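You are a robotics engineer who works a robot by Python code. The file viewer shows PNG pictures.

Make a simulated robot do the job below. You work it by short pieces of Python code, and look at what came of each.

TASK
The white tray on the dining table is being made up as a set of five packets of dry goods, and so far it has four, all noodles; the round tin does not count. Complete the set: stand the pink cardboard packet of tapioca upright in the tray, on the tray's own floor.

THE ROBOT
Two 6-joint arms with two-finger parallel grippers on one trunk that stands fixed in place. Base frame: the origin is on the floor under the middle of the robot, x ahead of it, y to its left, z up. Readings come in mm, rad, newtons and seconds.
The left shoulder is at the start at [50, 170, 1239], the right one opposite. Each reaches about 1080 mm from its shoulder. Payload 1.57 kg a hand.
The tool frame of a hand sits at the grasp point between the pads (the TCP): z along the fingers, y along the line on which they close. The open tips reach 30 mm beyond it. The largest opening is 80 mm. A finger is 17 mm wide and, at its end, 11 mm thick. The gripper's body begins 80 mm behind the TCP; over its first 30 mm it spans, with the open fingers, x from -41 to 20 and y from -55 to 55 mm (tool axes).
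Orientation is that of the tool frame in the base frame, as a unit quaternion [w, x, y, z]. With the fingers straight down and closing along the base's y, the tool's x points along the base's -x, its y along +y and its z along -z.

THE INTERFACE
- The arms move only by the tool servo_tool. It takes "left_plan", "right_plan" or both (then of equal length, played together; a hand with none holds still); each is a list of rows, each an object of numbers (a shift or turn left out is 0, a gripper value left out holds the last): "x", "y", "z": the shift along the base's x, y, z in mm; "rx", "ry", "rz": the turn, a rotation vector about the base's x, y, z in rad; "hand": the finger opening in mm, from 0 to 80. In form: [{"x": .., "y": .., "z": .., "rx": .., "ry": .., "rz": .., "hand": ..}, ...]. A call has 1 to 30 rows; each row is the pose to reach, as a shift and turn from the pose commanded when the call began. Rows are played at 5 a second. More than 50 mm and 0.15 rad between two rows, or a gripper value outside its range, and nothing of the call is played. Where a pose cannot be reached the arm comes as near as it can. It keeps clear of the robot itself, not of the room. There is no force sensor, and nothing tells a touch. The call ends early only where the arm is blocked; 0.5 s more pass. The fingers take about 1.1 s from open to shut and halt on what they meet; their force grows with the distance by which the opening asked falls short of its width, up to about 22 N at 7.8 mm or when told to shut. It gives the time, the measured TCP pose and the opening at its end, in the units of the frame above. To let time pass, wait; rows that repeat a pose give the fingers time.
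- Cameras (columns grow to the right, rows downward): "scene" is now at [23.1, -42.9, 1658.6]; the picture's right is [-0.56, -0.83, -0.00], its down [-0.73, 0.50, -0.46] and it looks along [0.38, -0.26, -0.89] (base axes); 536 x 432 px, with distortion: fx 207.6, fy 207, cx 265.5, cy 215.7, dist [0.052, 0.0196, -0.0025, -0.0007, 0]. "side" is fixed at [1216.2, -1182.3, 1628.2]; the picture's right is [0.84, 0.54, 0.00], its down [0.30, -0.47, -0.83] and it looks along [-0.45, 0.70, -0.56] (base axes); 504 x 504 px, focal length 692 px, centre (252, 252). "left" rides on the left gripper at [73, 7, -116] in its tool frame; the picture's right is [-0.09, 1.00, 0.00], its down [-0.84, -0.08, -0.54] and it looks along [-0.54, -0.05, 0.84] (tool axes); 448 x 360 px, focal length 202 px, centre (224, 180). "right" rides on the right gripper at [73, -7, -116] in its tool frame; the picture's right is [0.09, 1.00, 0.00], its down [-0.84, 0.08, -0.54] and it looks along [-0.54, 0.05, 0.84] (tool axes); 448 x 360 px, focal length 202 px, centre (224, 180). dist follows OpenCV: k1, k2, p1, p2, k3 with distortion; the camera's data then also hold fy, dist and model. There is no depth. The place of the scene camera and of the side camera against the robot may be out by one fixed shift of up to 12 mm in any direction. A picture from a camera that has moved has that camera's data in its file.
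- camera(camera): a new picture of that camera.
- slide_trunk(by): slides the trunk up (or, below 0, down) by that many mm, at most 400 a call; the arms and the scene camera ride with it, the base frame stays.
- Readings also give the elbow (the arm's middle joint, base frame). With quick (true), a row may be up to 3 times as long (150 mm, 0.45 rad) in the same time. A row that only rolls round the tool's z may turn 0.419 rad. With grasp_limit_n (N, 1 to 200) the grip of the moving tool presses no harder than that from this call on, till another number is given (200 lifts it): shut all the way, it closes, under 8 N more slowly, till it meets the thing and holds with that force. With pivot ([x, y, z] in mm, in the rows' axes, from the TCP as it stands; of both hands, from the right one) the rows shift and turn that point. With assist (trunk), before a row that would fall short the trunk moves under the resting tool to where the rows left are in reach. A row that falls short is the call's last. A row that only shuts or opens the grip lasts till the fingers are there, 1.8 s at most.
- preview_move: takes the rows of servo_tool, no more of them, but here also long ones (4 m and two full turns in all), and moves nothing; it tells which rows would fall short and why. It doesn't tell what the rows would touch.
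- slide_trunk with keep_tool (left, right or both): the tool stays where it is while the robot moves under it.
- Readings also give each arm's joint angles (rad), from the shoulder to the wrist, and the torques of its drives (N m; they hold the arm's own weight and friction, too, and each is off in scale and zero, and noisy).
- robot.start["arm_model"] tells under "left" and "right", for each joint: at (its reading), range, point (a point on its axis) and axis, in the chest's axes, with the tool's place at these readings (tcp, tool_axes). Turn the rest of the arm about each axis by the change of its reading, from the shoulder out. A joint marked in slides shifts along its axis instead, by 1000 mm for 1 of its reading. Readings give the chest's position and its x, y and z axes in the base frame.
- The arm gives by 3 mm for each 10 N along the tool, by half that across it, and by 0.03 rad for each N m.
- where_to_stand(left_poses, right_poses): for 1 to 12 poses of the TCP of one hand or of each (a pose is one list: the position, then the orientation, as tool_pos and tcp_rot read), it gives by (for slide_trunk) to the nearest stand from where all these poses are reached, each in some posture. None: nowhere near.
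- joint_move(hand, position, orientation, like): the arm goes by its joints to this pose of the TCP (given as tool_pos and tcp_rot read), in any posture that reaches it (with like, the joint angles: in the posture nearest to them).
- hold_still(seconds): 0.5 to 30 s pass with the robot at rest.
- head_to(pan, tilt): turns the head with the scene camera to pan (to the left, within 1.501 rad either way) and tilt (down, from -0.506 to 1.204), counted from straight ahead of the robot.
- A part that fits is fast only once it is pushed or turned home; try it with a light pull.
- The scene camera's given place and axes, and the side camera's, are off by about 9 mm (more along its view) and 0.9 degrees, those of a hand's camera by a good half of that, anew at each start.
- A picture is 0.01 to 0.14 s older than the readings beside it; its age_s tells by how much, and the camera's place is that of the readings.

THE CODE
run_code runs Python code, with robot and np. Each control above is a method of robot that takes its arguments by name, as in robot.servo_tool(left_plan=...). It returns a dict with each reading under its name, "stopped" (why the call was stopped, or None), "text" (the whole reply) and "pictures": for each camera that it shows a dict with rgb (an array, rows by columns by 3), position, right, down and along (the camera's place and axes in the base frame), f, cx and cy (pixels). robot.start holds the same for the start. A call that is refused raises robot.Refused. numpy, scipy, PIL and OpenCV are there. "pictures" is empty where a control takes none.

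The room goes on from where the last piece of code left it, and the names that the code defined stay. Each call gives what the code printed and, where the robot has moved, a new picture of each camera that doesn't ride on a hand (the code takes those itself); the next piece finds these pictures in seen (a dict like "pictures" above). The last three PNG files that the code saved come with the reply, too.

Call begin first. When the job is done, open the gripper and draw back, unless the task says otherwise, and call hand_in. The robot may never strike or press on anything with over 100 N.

Request:
begin()

```text
The code runs in /workdir/runs/start0.
time_s: 0.0
left_tool_pos: [793.7, 170.0, 1018.6]
left_tcp_rot: [0.0, 0.0, 1.0, -0.001]
left_gripper_width: 80.2
left_joint angles: [0.0, 0.0, 0.159, 0.185, 0.0, -1.571, 0.0]
left_joint torques: [-0.1, 0.12, -0.09, -0.09, 0.01, -0.03, 0.0]
left_elbow: [691.4, 169.0, 1239.2]
right_tool_pos: [420.9, -507.2, 1018.7]
right_tcp_rot: [0.0, -0.001, 1.0, -0.002]
right_gripper_width: 80.3
right_joint angles: [0.738, 0.0, 0.051, 0.051, -0.002, -1.569, -0.737]
right_joint torques: [-0.13, 0.03, 0.38, -0.14, -0.01, 0.0, -0.02]
right_elbow: [345.1, -438.9, 1240.4]
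trunk travel left (down, up): [-744.0, 226.0]
chest position: [-0.1, -0.2, 1238.9]
chest axes: [[1.0, 0.0, -0.0004], [0.0, 1.0, 0.0005], [0.0004, -0.0005, 1.0]]
head pan, tilt: [-0.593, 1.089]
at 0 s; pictures: scene, side
```

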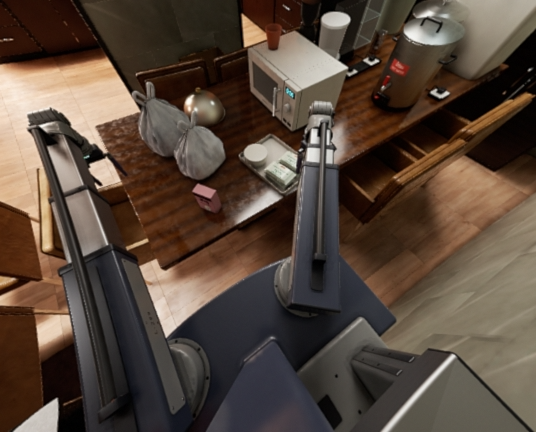

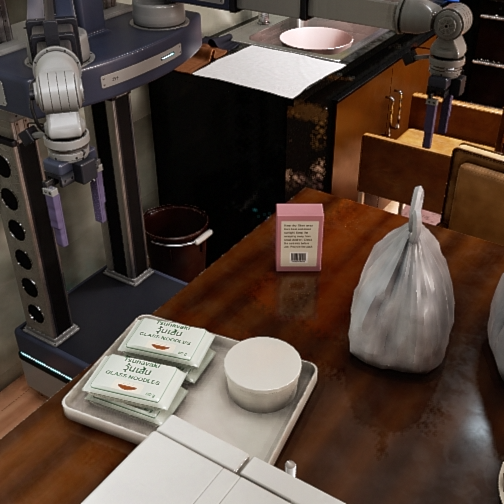

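```python
from PIL import Image
import json
print({k:(v if k!='pictures' else list(v)) for k,v in robot.start.items() if k!='text'})
def save(p,name,s=2,crop=None):
    im=Image.fromarray(p['rgb'])
    if crop: im=im.crop(crop)
    im.resize((int(im.width*s),int(im.height*s)),Image.LANCZOS).save(name)
P={}
for c in ['scene','side','left','right']:
    r=robot.camera(camera=c); P[c]=r['pictures'][c]
    print(c,{k:v for k,v in P[c].items() if k!='rgb'})
save(P['scene'],'a.png',4,(120,40,380,280)); save(P['side'],'b.png',2); save(P['right'],'c.png',2)
```

```text
{'stopped': None, 'time_s': 0.0, 'left_tool_pos': [793.7, 170.0, 1018.6], 'left_tcp_rot': [0.0, 0.0, 1.0, -0.001], 'left_gripper_width': 80.2, 'left_joint angles': [0.0, 0.0, 0.159, 0.185, 0.0, -1.571, 0.0], 'left_joint torques': [-0.1, 0.12, -0.09, -0.09, 0.01, -0.03, 0.0], 'left_elbow': [691.4, 169.0, 1239.2], 'right_tool_pos': [420.9, -507.2, 1018.7], 'right_tcp_rot': [0.0, -0.001, 1.0, -0.002], 'right_gripper_width': 80.3, 'right_joint angles': [0.738, 0.0, 0.051, 0.051, -0.002, -1.569, -0.737], 'right_joint torques': [-0.13, 0.03, 0.38, -0.14, -0.01, 0.0, -0.02], 'right_elbow': [345.1, -438.9, 1240.4], 'trunk travel left (down, up)': [-744.0, 226.0], 'chest position': [-0.1, -0.2, 1238.9], 'chest axes': [[1.0, 0.0, -0.0004], [0.0, 1.0, 0.0005], [0.0004, -0.0005, 1.0]], 'head pan, tilt': [-0.593, 1.089], 'pictures': ['scene', 'right', 'left', 'side'], 'arm_model': {'left': {'at': [0.0, 0.0, 0.15813, 0.18448, 0.0, -1.5708, 0.0], 'range': [[-1.8675, 1.8675], [0.0, 0.0], [0.0, 0.24435], [0.0, 0.24435], [-2.86234, 2.86234], [-2.00713, 2.00713], [-3.00197, 3.00197]], 'point': [[49.5, 170.5, -109.4], [49.4, 170.6, 0.6], [487.6, 170.6, 0.8], [692.0, 170.6, 0.9], [692.0, 170.6, 0.9], [792.0, 170.6, 1.0], [792.0, 170.5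, -64.0]], 'axis': [[-0.0004, 0.0005, 1.0], [0.0, 0.0, 0.0], [1.0, 0.0, 0.0005], [1.0, 0.0, 0.0005], [-1.0, 0.0, -0.0005], [0.0, -1.0, 0.0004], [-0.0004, 0.0004, 1.0]], 'slides': [False, False, True, True, False, False, False], 'tcp': [792.1, 170.5, -219.0], 'tool_axes': [[-1.0, 0.0, -0.0004], [0.0, 1.0, -0.0004], [0.0004, -0.0004, -1.0]]}, 'right': {'at': [0.7374, 0.0, 0.05027, 0.05027, -0.00105, -1.56923, -0.73688], 'range': [[-1.8675, 1.8675], [0.0, 0.0], [0.0, 0.24435], [0.0, 0.24435], [-2.86234, 2.86234], [-2.00713, 2.00713], [-3.00197, 3.00197]], 'point': [[49.5, -169.5, -109.2], [49.4, -169.4, 0.8], [293.9, -391.5, 1.0], [345.8, -438.7, 1.0], [345.8, -438.7, 1.0], [419.9, -505.9, 1.1], [419.9, -506.1, -63.9]], 'axis': [[0.0004, -0.0005, -1.0], [0.0, 0.0, 0.0], [0.7402, -0.6724, 0.0007], [0.7402, -0.6724, 0.0007], [0.7402, -0.6724, 0.0007], [-0.6724, -0.7402, 0.001], [0.001, -0.0023, -1.0]], 'slides': [False, False, True, True, False, False, False], 'tcp': [420.1, -506.4, -218.9], 'tool_axes': [[-1.0, 0.0006, -0.001], [0.0006, 1.0, -0.0023], [0.001, -0.0023, -1.0]]}}}
scene {'position': array([  23.1,  -42.9, 1658.6]), 'right': array([-5.596e-01, -8.288e-01, -1.000e-04]), 'down': array([-0.7348,  0.4962, -0.4625]), 'along': array([ 0.3833, -0.2587, -0.8866]), 'f': 207.6, 'cx': 265.5, 'cy': 215.7, 'fy': 207.0, 'dist': array([ 0.052 ,  0.0196, -0.0025, -0.0007,  0.    ]), 'model': 'radial', 'age_s': 0.038}
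side {'position': array([ 1216.2, -1182.3,  1628.2]), 'right': array([0.8398, 0.5429, 0.    ]), 'down': array([ 0.3018, -0.4669, -0.8312]), 'along': array([-0.4512,  0.6981, -0.5559]), 'f': 692.4, 'cx': 252.0, 'cy': 252.0, 'age_s': 0.104}
left {'position': array([ 719.1,  176.8, 1133.9]), 'right': array([9.250e-02, 9.957e-01, 7.000e-04]), 'down': array([ 0.8377, -0.0782,  0.5405]), 'along': array([ 0.5383, -0.0494, -0.8414]), 'f': 201.7, 'cx': 224.0, 'cy': 180.0, 'age_s': 0.05}
right {'position': array([ 348.5, -513.5, 1132.6]), 'right': array([-9.150e-02,  9.958e-01, -9.000e-04]), 'down': array([0.8377, 0.0774, 0.5407]), 'along': array([ 0.5385,  0.0487, -0.8412]), 'f': 201.7, 'cx': 224.0, 'cy': 180.0, 'age_s': 0.026}
at 0 s; pictures: a.png, b.png, c.png
```

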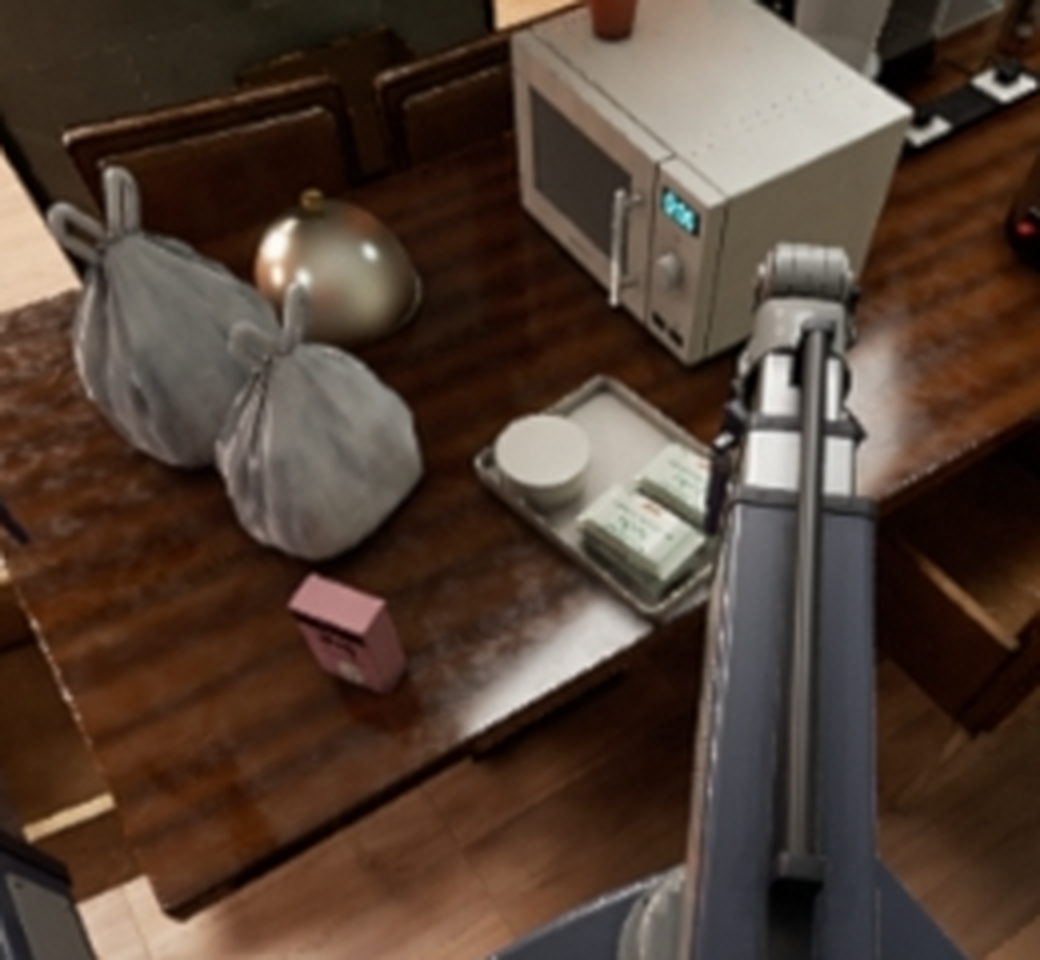

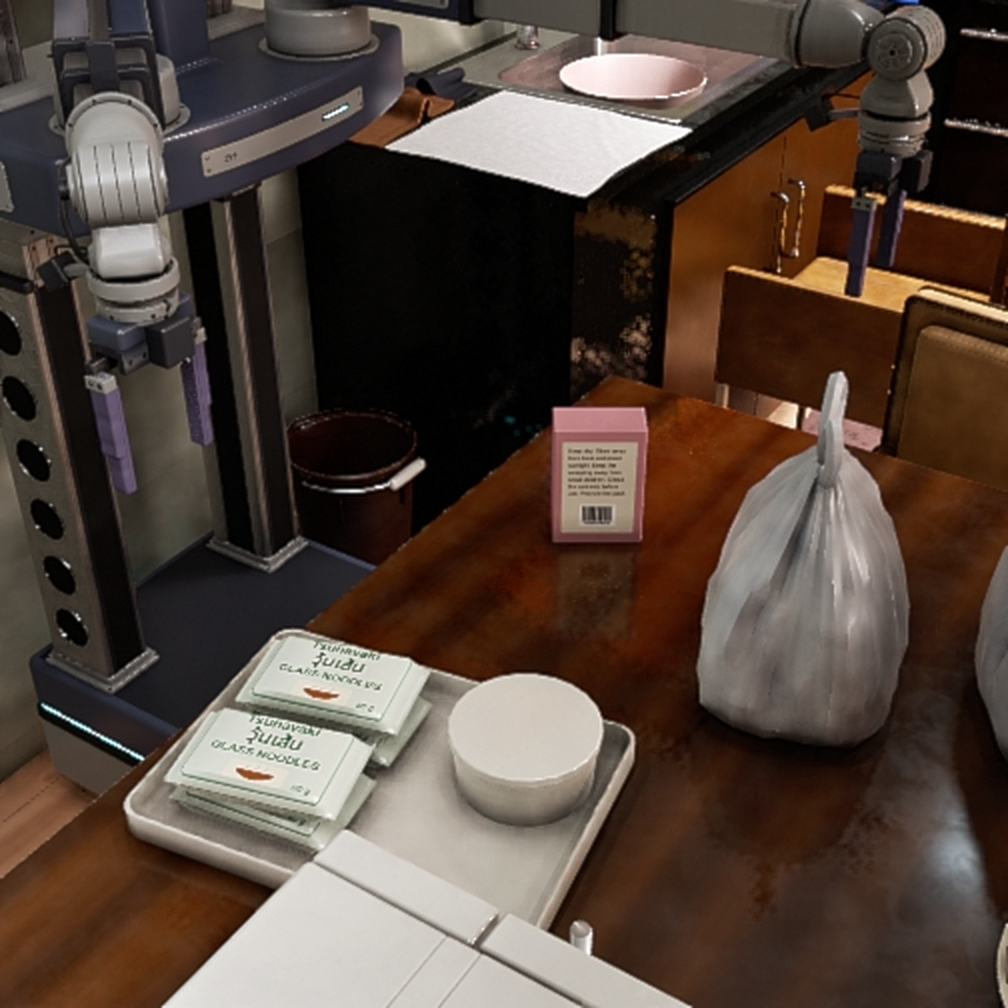

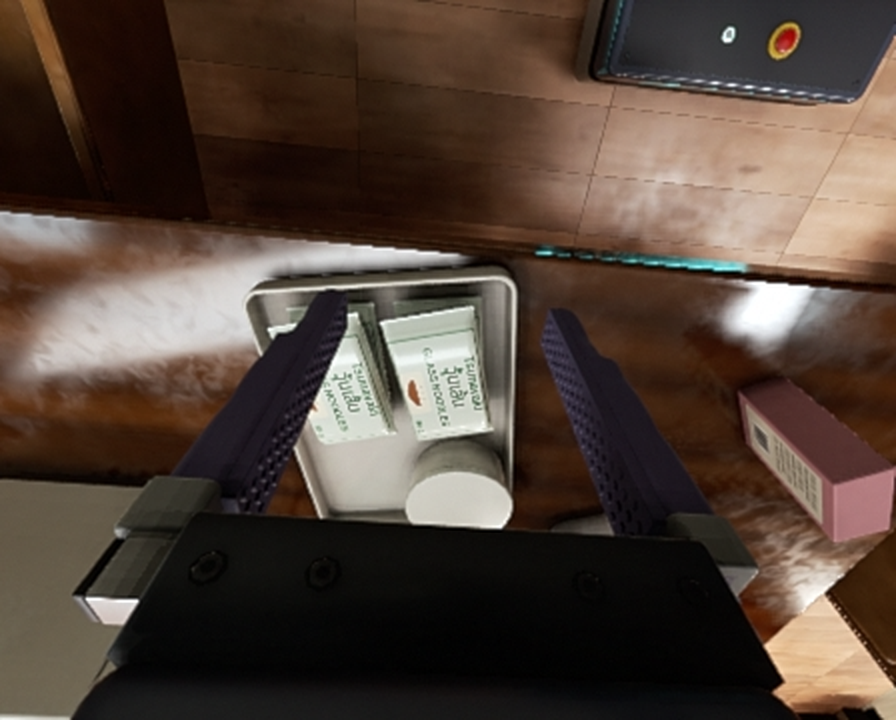

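```python
import cv2
from PIL import ImageDraw
def ray(p,u,v):
    f=p['f']; fy=p.get('fy',f)
    if 'dist' in p:
        K=np.array([[f,0,p['cx']],[0,fy,p['cy']],[0,0,1]])
        x,y=cv2.undistortPoints(np.array([[[u,v]]],float),K,np.array(p['dist']))[0,0]
    else: x,y=(u-p['cx'])/f,(v-p['cy'])/fy
    d=x*p['right']+y*p['down']+p['along']
    return np.array(p['position'],float),d/np.linalg.norm(d)
def onz(p,u,v,z):
    o,d=ray(p,u,v); return o+d*(z-o[2])/d[2]
def tri(*obs):
    A=np.zeros((3,3));b=np.zeros(3);R=[]
    for p,u,v in obs:
        o,d=ray(p,u,v);M=np.eye(3)-np.outer(d,d);A+=M;b+=M@o;R.append((o,M))
    X=np.linalg.solve(A,b)
    return X.round(1),[round(float(np.linalg.norm(M@(X-o))),1) for o,M in R]
def proj(p,X):
    d=np.array(X,float)-p['position']; c=np.array([d@p['right'],d@p['down'],d@p['along']])
    f=p['f']; fy=p.get('fy',f)
    if 'dist' in p:
        K=np.array([[f,0,p['cx']],[0,fy,p['cy']],[0,0,1]])
        return cv2.projectPoints(c[None],np.zeros(3),np.zeros(3),K,np.array(p['dist']))[0][0,0]
    return np.array([p['cx']+f*c[0]/c[2],p['cy']+fy*c[1]/c[2]])
def zoom(p,name,crop,s=6,step=10,pts=None,gam=1.0):
    a=(255*(p['rgb']/255.)**gam).astype(np.uint8)
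    im=Image.fromarray(a).crop(crop); im=im.resize((im.width*s,im.height*s),Image.BICUBIC)
    d=ImageDraw.Draw(im)
    for u in range((crop[0]//step+1)*step,crop[2],step):
        x=(u-crop[0]+.5)*s; d.line([x,0,x,8],fill='yellow'); d.text((x+2,8),str(u),fill='yellow')
    for v in range((crop[1]//step+1)*step,crop[3],step):
        y=(v-crop[1]+.5)*s; d.line([0,y,8,y],fill='yellow'); d.text((10,y-5),str(v),fill='yellow')
    for q in (pts if pts is not None else []):
        x=(q[0]-crop[0]+.5)*s;y=(q[1]-crop[1]+.5)*s
        d.line([x-5,y,x+5,y],fill='cyan');d.line([x,y-5,x,y+5],fill='cyan')
    im.save(name)
zoom(P['side'],'a.png',(255,185,345,285),9)
zoom(P['right'],'b.png',(355,175,448,285),9,gam=.7)
zoom(P['scene'],'c.png',(175,165,245,225),12,gam=.7)
```

```text
at 0 s; pictures: a.png, b.png, c.png
```

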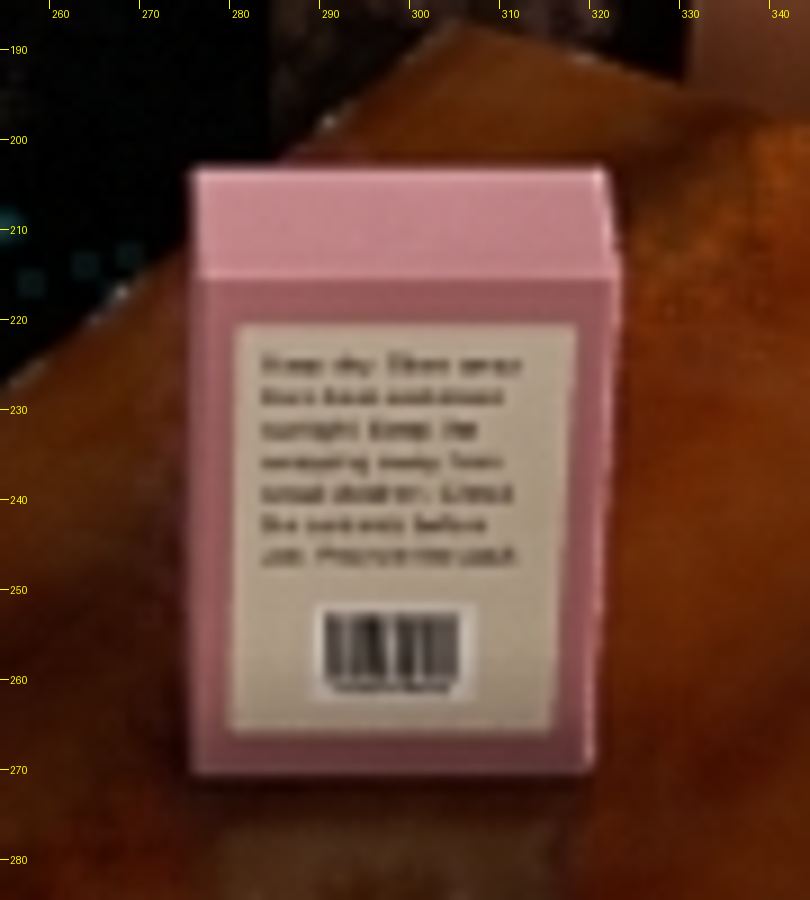

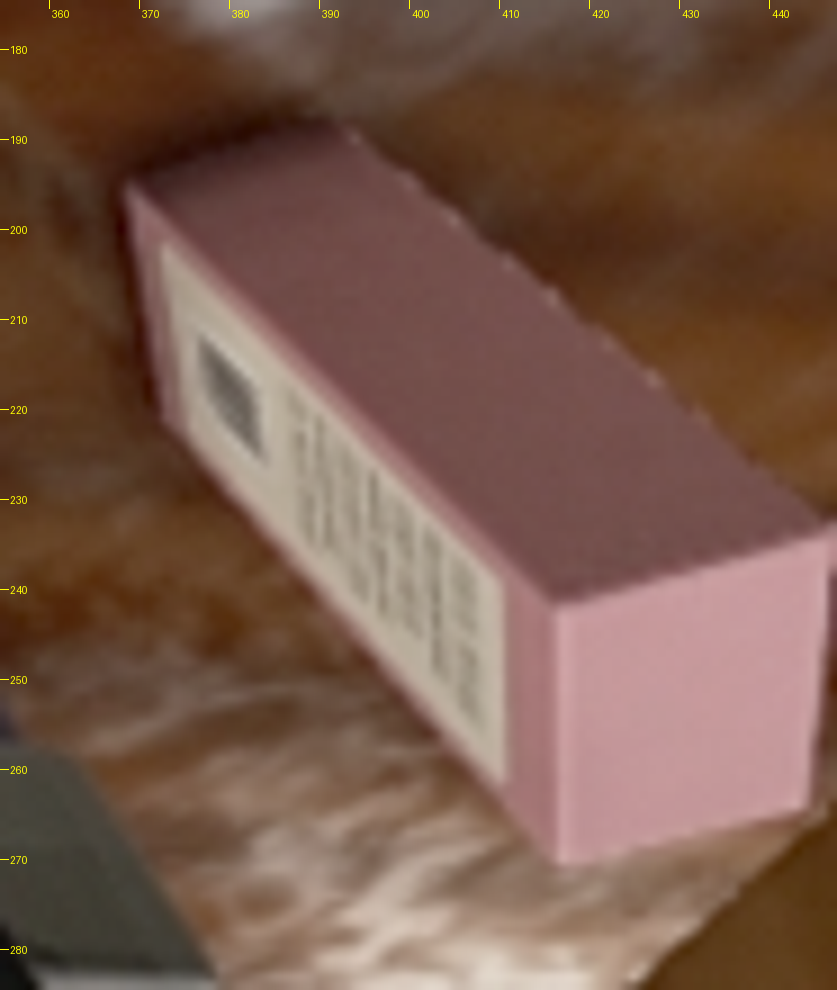

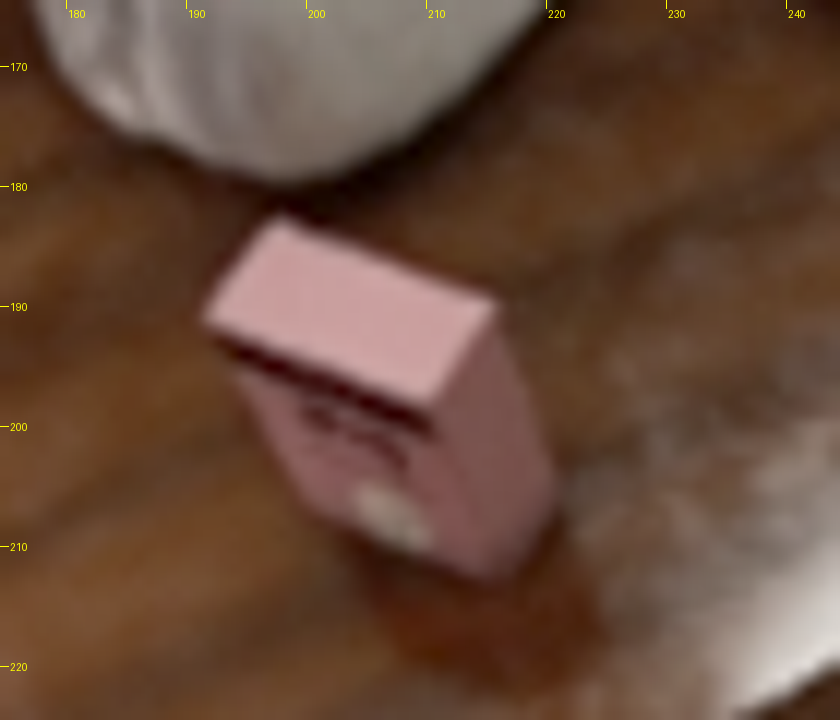

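```python
S,Rr,C=P['side'],P['right'],P['scene']
obs={'A':[(276.3,215.3),(416.3,241.7),(215.8,189.8)],'B':[(323.5,215.3),(416.5,270.3),(197.7,182.4)],'C':[(275.8,203.3),(447,233),(210,198)],'D':[(321.7,203.3),(444.3,264),(191.3,190.8)],'a':[(276,270.3),(368.5,194.5),(220.7,206)]}
for k,o in obs.items():
    print(k,tri((S,*o[0]),(Rr,*o[1]),(C,*o[2])),tri((S,*o[0]),(Rr,*o[1])),tri((S,*o[0]),(C,*o[2])))
print(tri((S,320.3,270.2),(Rr,372.5,221)))
zoom(S,'a.png',(50,300,330,480),4)
zoom(Rr,'b.png',(110,120,280,280),6)
zoom(C,'c.png',(230,120,310,205),11)
```

```text
A (array([ 594.2, -150.2,  898.8]), [16.1, 6.5, 12.9]) (array([ 600.4, -143.9,  899.7]), [9.9, 9.9]) (array([ 590.8, -146.8,  902.2]), [13.9, 13.9])
B (array([ 674.6, -100.6,  899.1]), [17.5, 5.5, 13.7]) (array([681.2, -91.3, 899.2]), [10.1, 10.1]) (array([672.6, -98.5, 902.6]), [15.3, 15.3])
C (array([ 569.5, -109.7,  898.7]), [16.1, 7.6, 12.3]) (array([ 575.1, -103.7,  899.7]), [10.6, 10.6]) (array([ 565.6, -106.4,  903.1]), [13.4, 13.4])
D (array([649.6, -58.7, 898.6]), [16.9, 6.3, 13.5]) (array([655.9, -51. , 899.9]), [10.2, 10.2]) (array([646.4, -56. , 902.2]), [14.7, 14.7])
a (array([ 594.9, -146.6,  760. ]), [15.9, 8.7, 11.9]) (array([ 600.7, -145. ,  763.1]), [11.2, 11.2]) (array([ 591. , -141.9,  763.5]), [13.0, 13.0])
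(array([681. , -93.8, 763. ]), [11.6, 11.6])
at 0 s; pictures: a.png, b.png, c.png
```

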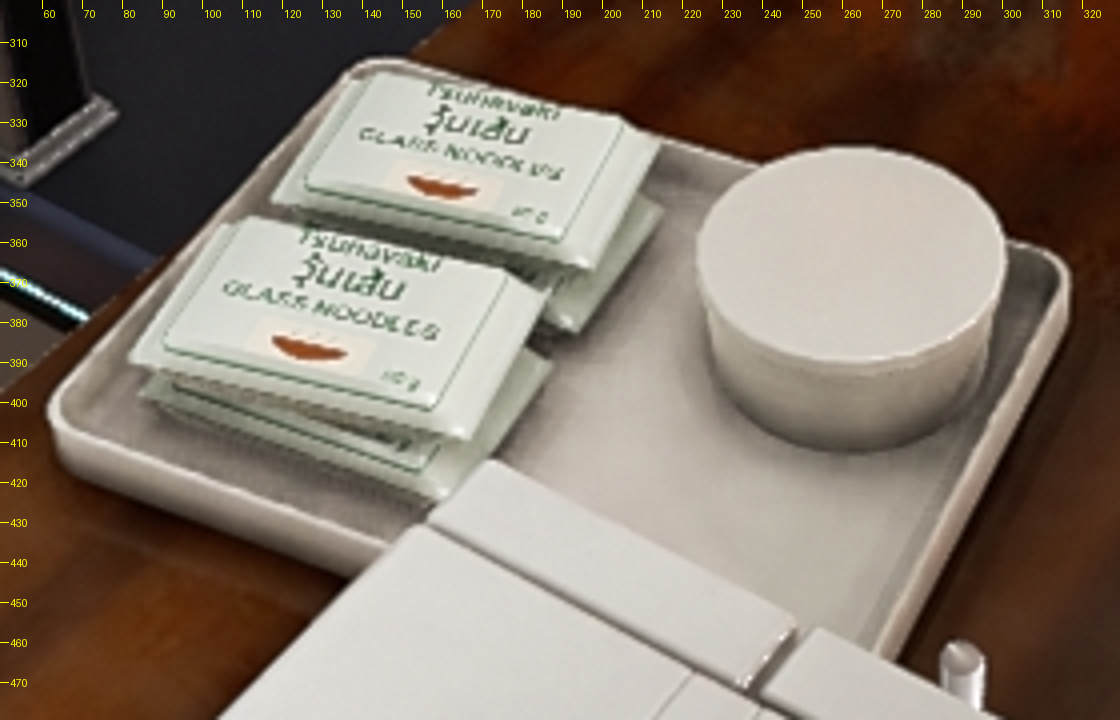

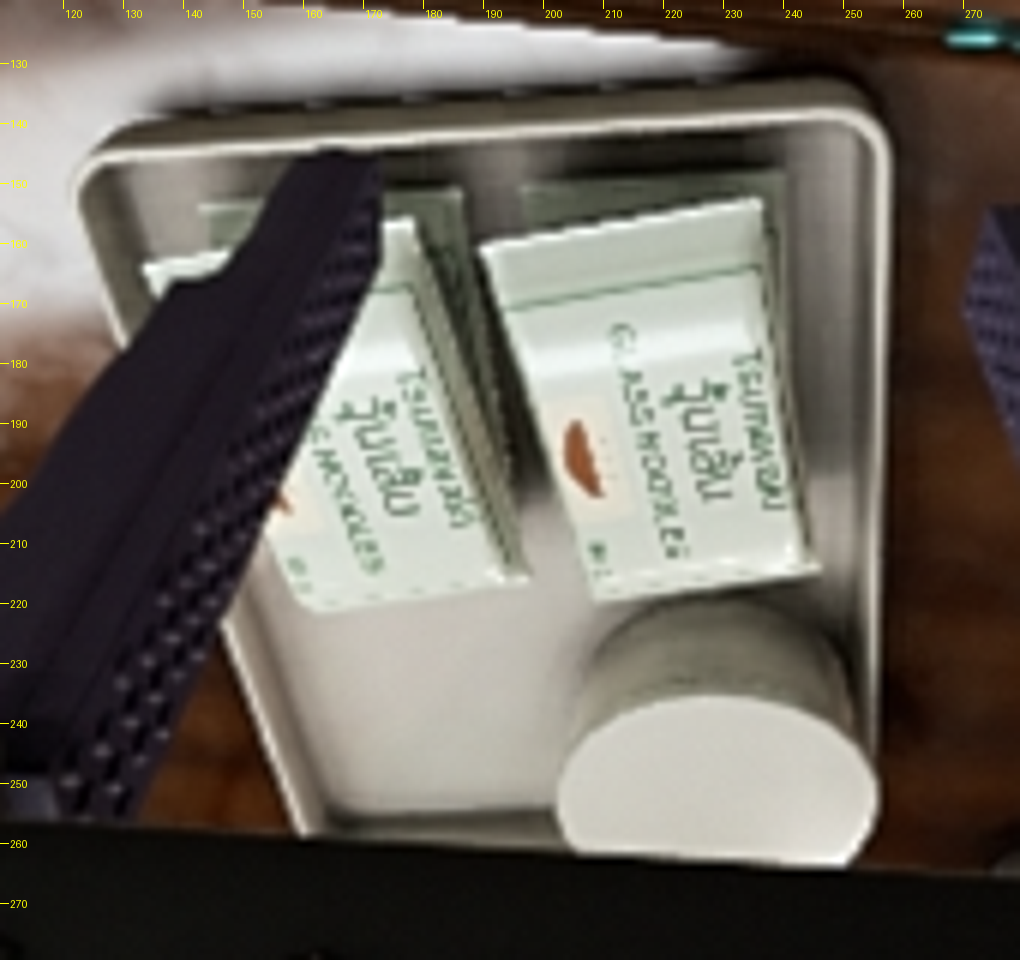

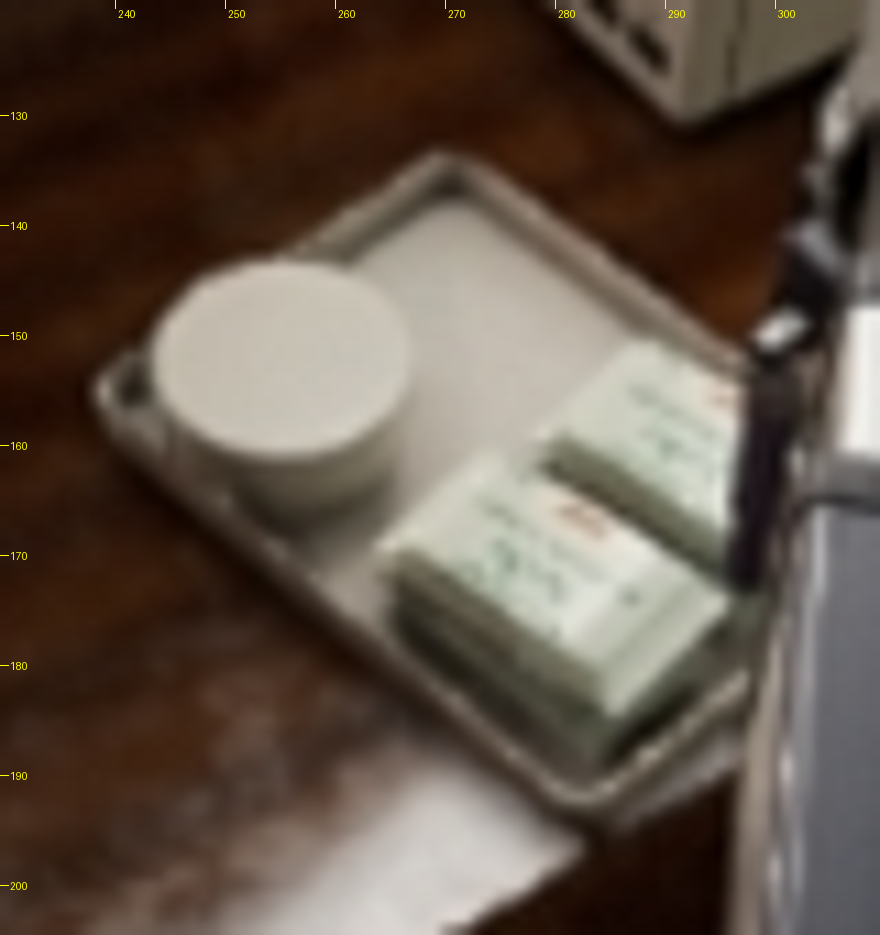

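```python
print('tin top',tri((S,262,363),(Rr,229,251),(C,255,152)))
print('tray corner near-left',tri((S,139,315),(Rr,255,140),(C,282,192)))
print('tray corner near-right',tri((S,62,404),(Rr,124,148)))
print('tray corner far-left',tri((S,314,363),(C,239,155)))
print('far-right',onz(C,270,134,785),onz(Rr,163,262,785))
print('floor far-right',onz(C,270.5,138,765),onz(Rr,165,255,765))
print('noodles',tri((S,197,366),(Rr,208,219.5),(C,275,160)),tri((S,186,371),(Rr,197,216),(C,278,159)),tri((S,167,409),(Rr,162,221),(C,288,150)))
print('microwave top corner',tri((S,173,414),(C,120+712/4,40+208/4)))
print('microwave bottom corner',onz(C,292,131,765), onz(C,120+522/4,40+208/4,765))
print('handle top', tri((S,290,463),(C,120+620/4,40+192/4)))
print('bag knot', tri((S,417,188),(C,120+298/4,40+282/4)))
for uv in [(351,355),(420,373),(445,360)]: print(onz(S,*uv,765))
save(P['left'],'a.png',2)
save(P['scene'],'b.png',2)
```

```text
tin top (array([ 752.2, -457.1,  817.8]), [15.2, 7.6, 10.0])
tray corner near-left (array([ 472.6, -440.5,  791.3]), [8.1, 7.6, 8.7])
tray corner near-right (array([ 516.6, -678.9,  791.7]), [3.5, 3.5])
tray corner far-left (array([ 809.7, -379.4,  789.3]), [15.1, 15.1])
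far-right [ 837.2008202  -624.66993711  785.        ] [ 855.9484139  -637.17716241  785.        ]
floor far-right [ 826.82819622 -621.6152184   765.        ] [ 852.17798458 -636.32649749  765.        ]
noodles (array([ 655.2, -515.2,  811. ]), [16.6, 5.6, 15.4]) (array([ 648.9, -535.6,  811.3]), [15.8, 8.4, 11.7]) (array([ 672. , -615.9,  808.9]), [15.2, 4.5, 13.5])
microwave top corner (array([ 808. , -752.6, 1000.7]), [14.7, 14.7])
microwave bottom corner [ 801.37602876 -762.88023112  765.        ] [1256.07415042 -752.30055138  765.        ]
handle top (array([ 950.5, -714.3,  964.2]), [14.6, 14.6])
bag knot (array([ 890.3, -234.5, 1079.1]), [30.0, 30.0])
[ 852.61506303 -285.15662343  765.        ]
[ 976.50930237 -261.14256746  765.        ]
[1002.09777755 -204.45363419  765.        ]
at 0 s; pictures: a.png, b.png
```

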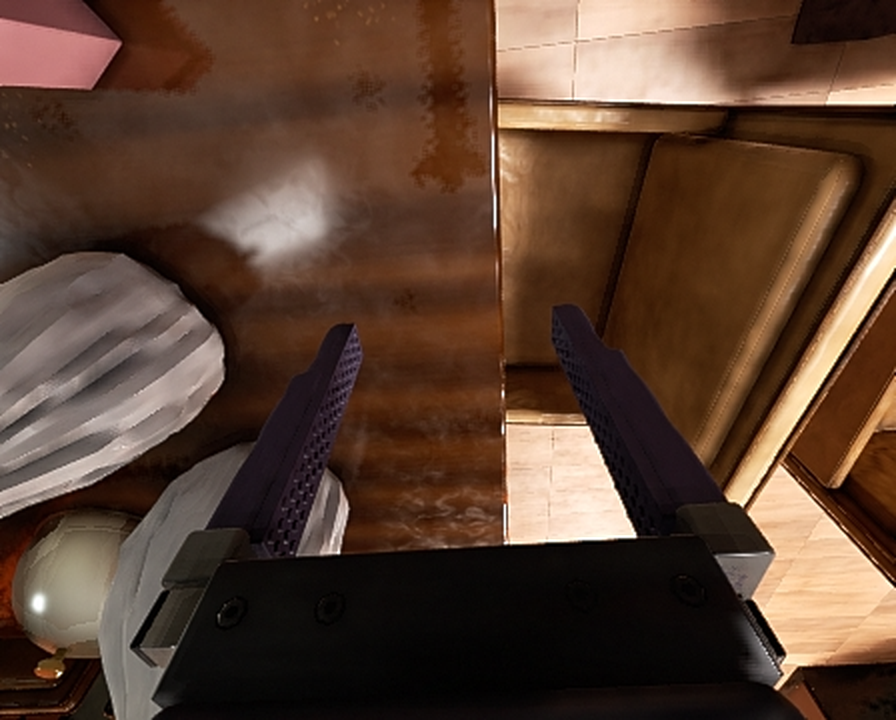

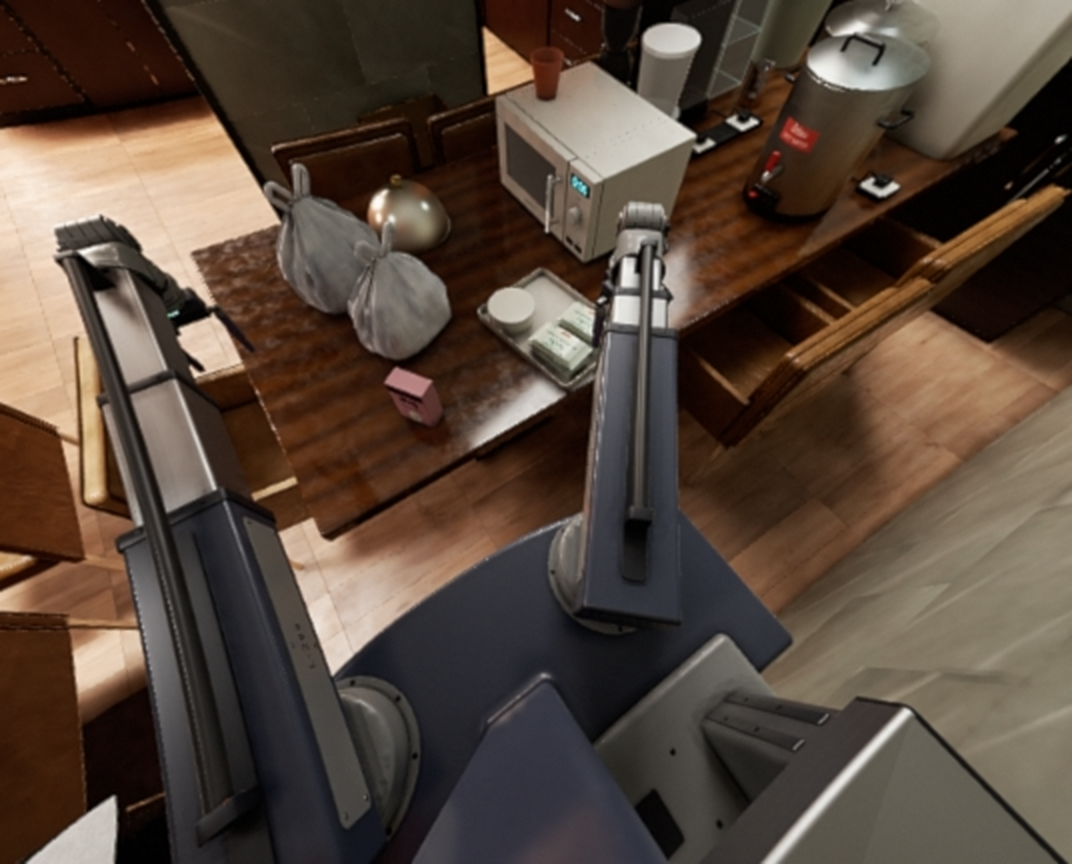

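```python
from scipy.spatial.transform import Rotation as Rot
def q2R(q): return Rot.from_quat([q[1],q[2],q[3],q[0]])
def R2q(R): x=R.as_quat(); return [x[3],x[0],x[1],x[2]]
last=robot.start
def show(r):
    print({k:r[k] for k in ['stopped','time_s','right_tool_pos','right_tcp_rot','right_gripper_width','right_joint angles','right_joint torques','left_tool_pos','chest position'] if k in r})
def rows(d,rv=(0,0,0),step=25,rstep=.08,hand=None):
    d=np.array(d,float);rv=np.array(rv,float)
    n=int(max(2,np.ceil(np.linalg.norm(d)/step*1.3),np.ceil(np.linalg.norm(rv)/rstep*1.3)))
    n=min(n,30);out=[]
    for i in range(1,n+1):
        t=i/n; s=0.5*t+0.5*(3*t*t-2*t**3)
        r=dict(x=d[0]*s,y=d[1]*s,z=d[2]*s,rx=rv[0]*s,ry=rv[1]*s,rz=rv[2]*s)
        r={k:float(v) for k,v in r.items()}
        if hand is not None: r['hand']=hand
        out.append(r)
    return out
def mv(d,rv=(0,0,0),**k):
    global last
    last=robot.servo_tool(right_plan=rows(d,rv,**k)); show(last); return last
def cam(c='right'): return robot.camera(camera=c)['pictures'][c]
print(robot.preview_move(right_plan=[dict(x=200,y=400,z=0)])['text'])
print(robot.preview_move(right_plan=[dict(x=0,y=0,z=-30),dict(z=-60),dict(z=-150)])['text'])
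print(robot.preview_move(right_plan=[dict(x=350,y=-60,z=0)])['text'])
V=[Rr]
mv([150,-20,0]); V.append(cam())
mv([150,-10,0]); V.append(cam())
save(V[1],'a.png');save(V[2],'b.png')
```

```text
every row is in reach
right hand would fall short: row 1, 2, 3 (row 1: the arm can't take that pose from this posture; short by 30.0 mm and 0.0 rad; the last pose is in reach with the trunk moved by -150.0 mm; with assist the robot looks for a place from which the rows are in reach)
every row is in reach
{'stopped': None, 'time_s': 2.1, 'right_tool_pos': [570.7, -528.3, 1019.3], 'right_tcp_rot': [-0.001, 0.0, 1.0, -0.001], 'right_gripper_width': 80.3, 'right_joint angles': [0.6, 0.0, 0.115, 0.115, -0.002, -1.571, -0.6], 'right_joint torques': [-0.67, -0.01, 0.21, 0.17, 0.08, 0.07, 0.08], 'left_tool_pos': [793.5, 170.1, 1018.4], 'chest position': [0.1, -0.2, 1238.9]}
{'stopped': None, 'time_s': 4.1, 'right_tool_pos': [722.9, -537.3, 1018.3], 'right_tcp_rot': [-0.001, 0.0, 1.0, -0.001], 'right_gripper_width': 80.3, 'right_joint angles': [0.499, 0.0, 0.183, 0.183, -0.002, -1.571, -0.499], 'right_joint torques': [0.11, 0.01, -0.72, -0.44, 0.03, 0.06, -0.02], 'left_tool_pos': [793.9, 170.1, 1018.2], 'chest position': [1.1, 0.3, 1236.8]}
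at 4 s; pictures: scene, side, a.png, b.png
```

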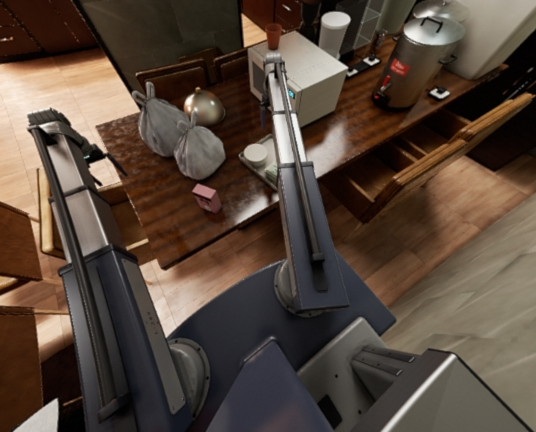

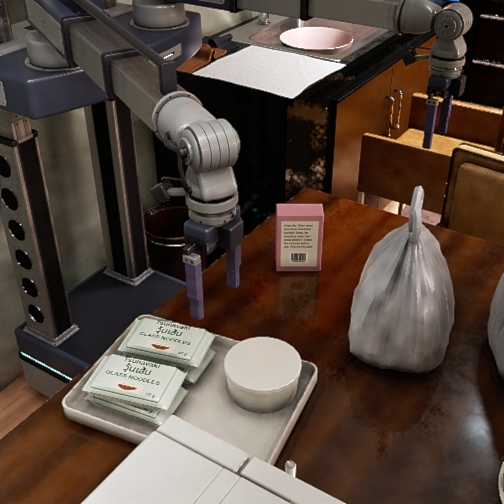

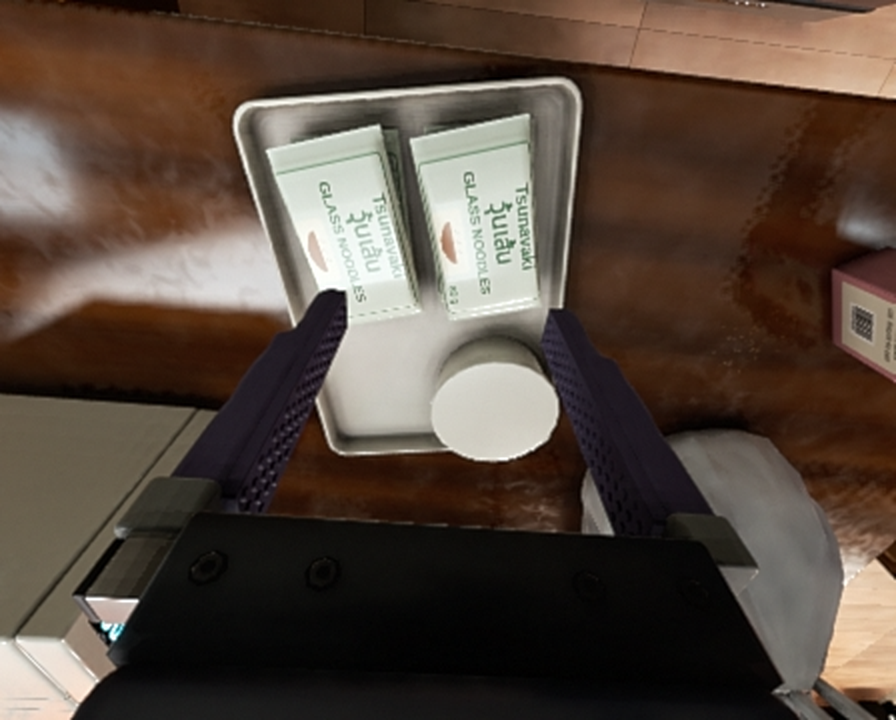

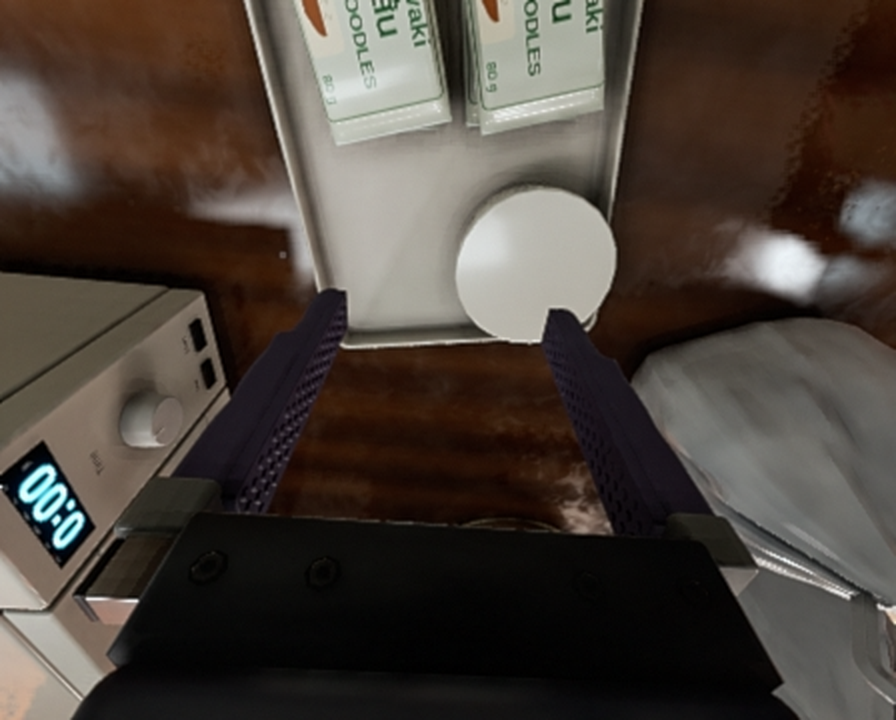

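```python
mv([60,-25,0]); V.append(cam())
zoom(V[1],'a.png',(105,25,305,245),5)
zoom(V[2],'b.png',(115,0,325,190),5)
zoom(V[3],'c.png',(115,0,345,190),5)
for v in V: print(v['position'],v['along'],v['right'])
```

```text
{'stopped': None, 'time_s': 5.5, 'right_tool_pos': [781.7, -562.5, 1018.5], 'right_tcp_rot': [-0.001, -0.001, 1.0, -0.001], 'right_gripper_width': 80.3, 'right_joint angles': [0.492, 0.0, 0.215, 0.215, -0.002, -1.571, -0.49], 'right_joint torques': [0.07, -0.01, -0.15, -0.11, -0.01, 0.06, 0.0], 'left_tool_pos': [793.7, 170.0, 1018.3], 'chest position': [1.0, 0.2, 1236.8]}
[ 348.5 -513.5 1132.6] [ 0.5385  0.0487 -0.8412] [-9.150e-02  9.958e-01 -9.000e-04]
[ 498.2 -534.2 1134.3] [ 0.5384  0.0482 -0.8413] [-0.091   0.9958 -0.0012]
[ 649.7 -543.6 1134.7] [ 0.5378  0.0493 -0.8416] [-9.250e-02  9.957e-01 -8.000e-04]
[ 710.  -568.9 1135.8] [ 0.5383  0.0481 -0.8413] [-0.0915  0.9958 -0.0016]
at 5 s; pictures: scene, side, a.png, b.png, c.png
```

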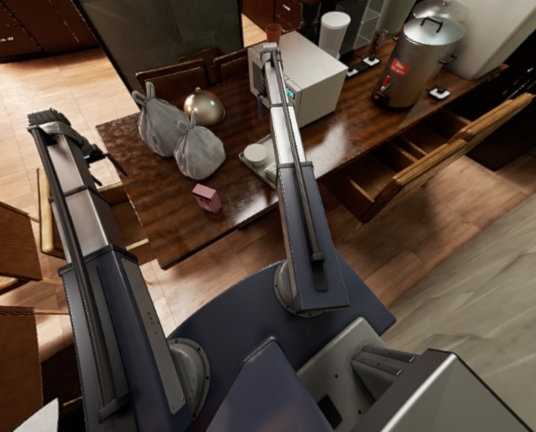

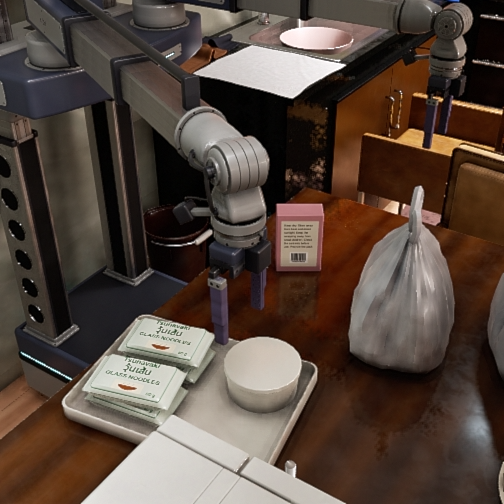

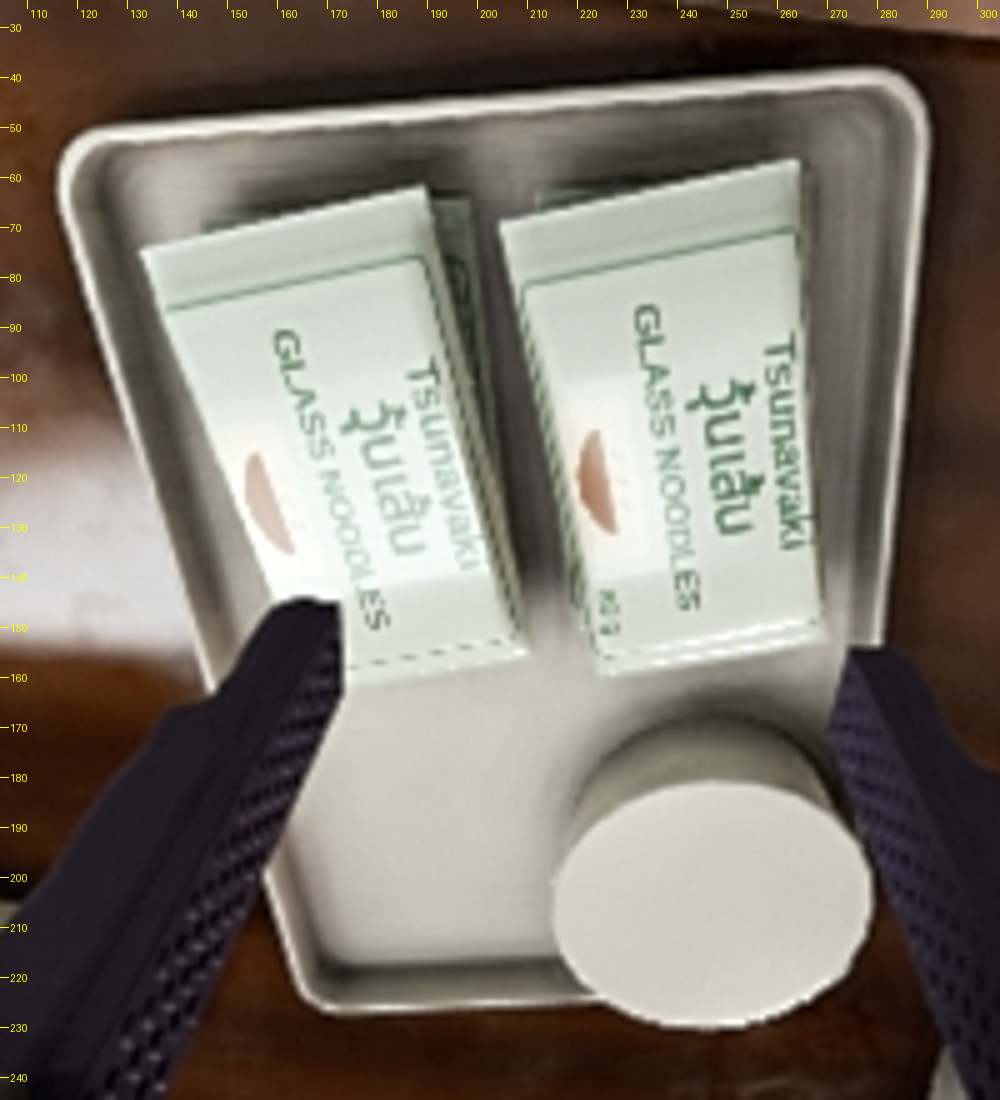

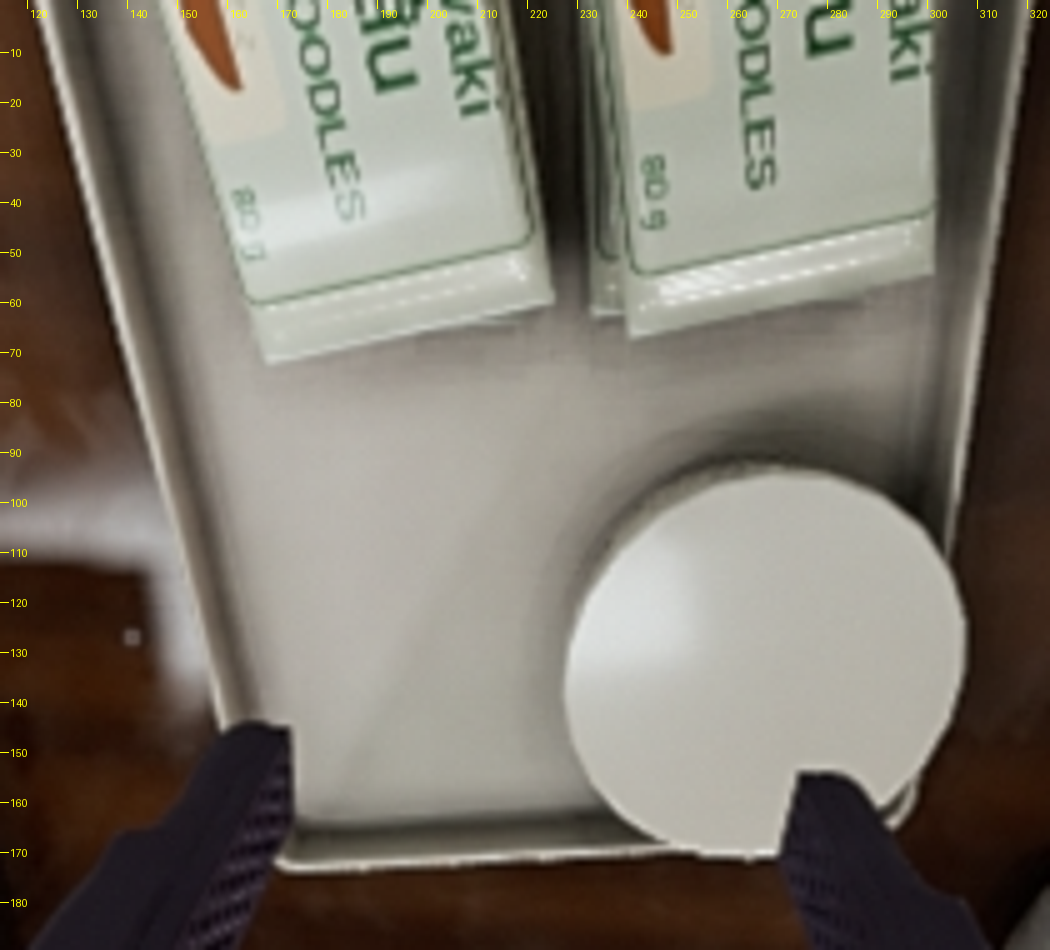

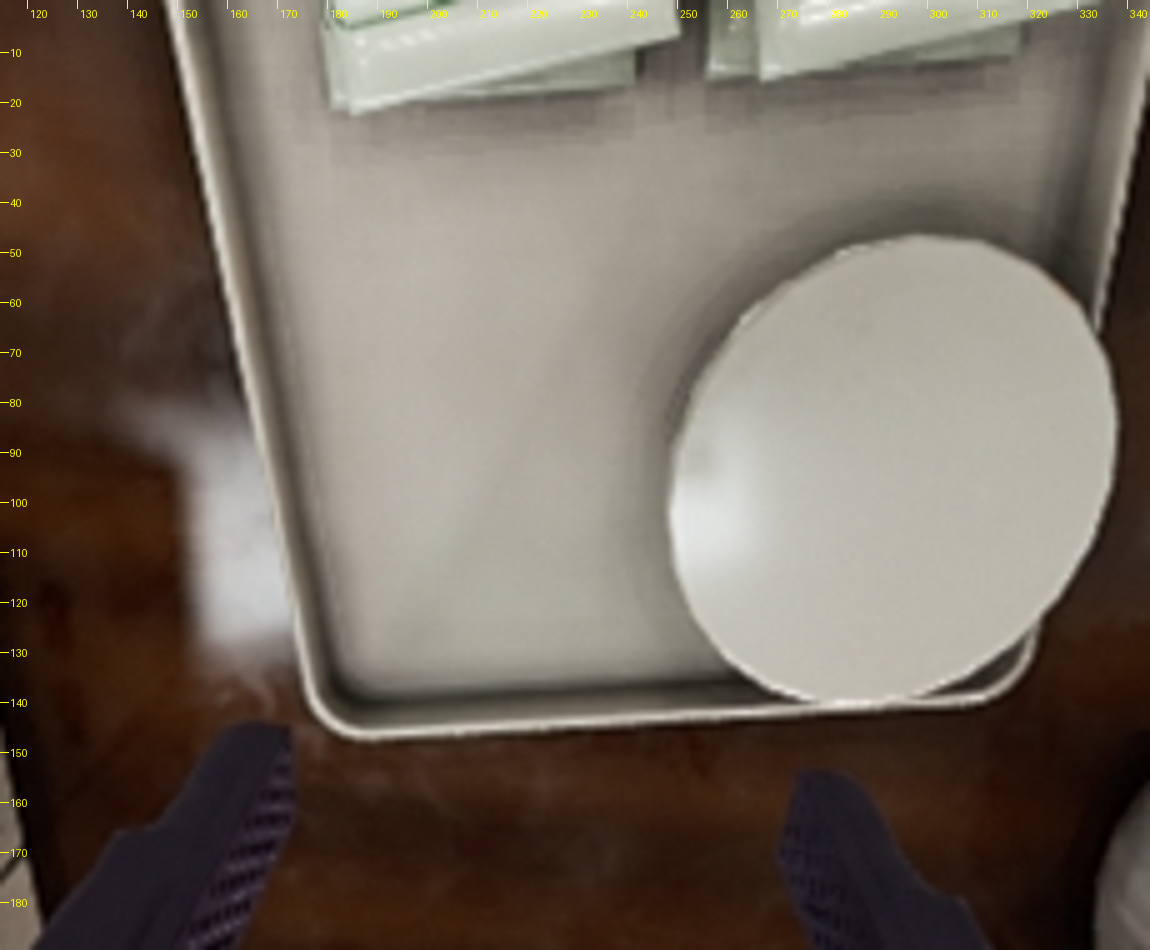

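```python
print('noodle L corner',tri((V[0],208,219.5),(V[1],224.5,159.5),(V[2],240.5,67),(V[3],266.7,15.5)))
print('noodle R corner',tri((V[0],197.5,216),(V[1],210,155.5),(V[2],225.3,59.7),(V[3],250.3,6.5)))
print('noodle R corner2',tri((V[0],162,221.5),(V[2],168,72.2),(V[3],184.7,22.3)))
print('noodle near',tri((V[0],189.3,160.3),(V[1],204.3,68.7)),tri((V[0],236.3,152.5),(V[1],264,56.3)))
print('rim corner',tri((V[1],166,225),(V[3],180,145)))
print('floor corner',tri((V[0],165,255),(V[1],170,217.5),(V[3],184,138)))
def ortho(p,z,x0,x1,y0,y1,s=3):
    xs=np.arange(x1,x0,-1/s); ys=np.arange(y1,y0,-1/s)
    X,Y=np.meshgrid(xs,ys,indexing='ij'); D=np.stack([X,Y,np.full_like(X,z)],-1)-p['position']
    c=D@p['along']; u=p['cx']+p['f']*(D@p['right'])/c; v=p['cy']+p['f']*(D@p['down'])/c
    im=Image.fromarray(cv2.remap(p['rgb'],u.astype('f4'),v.astype('f4'),cv2.INTER_CUBIC))
    d=ImageDraw.Draw(im)
    for x in range(int(np.ceil(x0/20))*20,x1,20):
        d.line([0,(x1-x)*s,10,(x1-x)*s],fill='yellow'); d.text((12,(x1-x)*s-5),str(x),fill='yellow')
        for y in range(int(np.ceil(y0/20))*20,y1,20): d.ellipse([(y1-y)*s-1,(x1-x)*s-1,(y1-y)*s+1,(x1-x)*s+1],fill='red')
    for y in range(int(np.ceil(y0/20))*20,y1,20):
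        d.line([(y1-y)*s,0,(y1-y)*s,10],fill='yellow'); d.text(((y1-y)*s-10,12),str(y),fill='yellow')
    return im
ortho(V[3],768,620,900,-700,-380).save('a.png')
ortho(V[1],768,620,900,-700,-380).save('b.png')
```

```text
noodle L corner (array([ 667. , -518.8,  802.2]), [1.6, 1.0, 0.5, 0.7])
noodle R corner (array([ 660.2, -542.7,  801.9]), [1.3, 2.6, 1.7, 2.2])
noodle R corner2 (array([ 683.8, -623.2,  801.4]), [0.1, 0.3, 0.4])
noodle near (array([ 522.9, -561.2,  802.7]), [0.3, 0.3]) (array([ 500.1, -477.8,  801.3]), [0.1, 0.1])
rim corner (array([ 866.1, -640.2,  781.8]), [2.1, 2.1])
floor corner (array([ 860.7, -636.6,  759.5]), [1.8, 1.1, 2.4])
at 5 s; pictures: a.png, b.png
```

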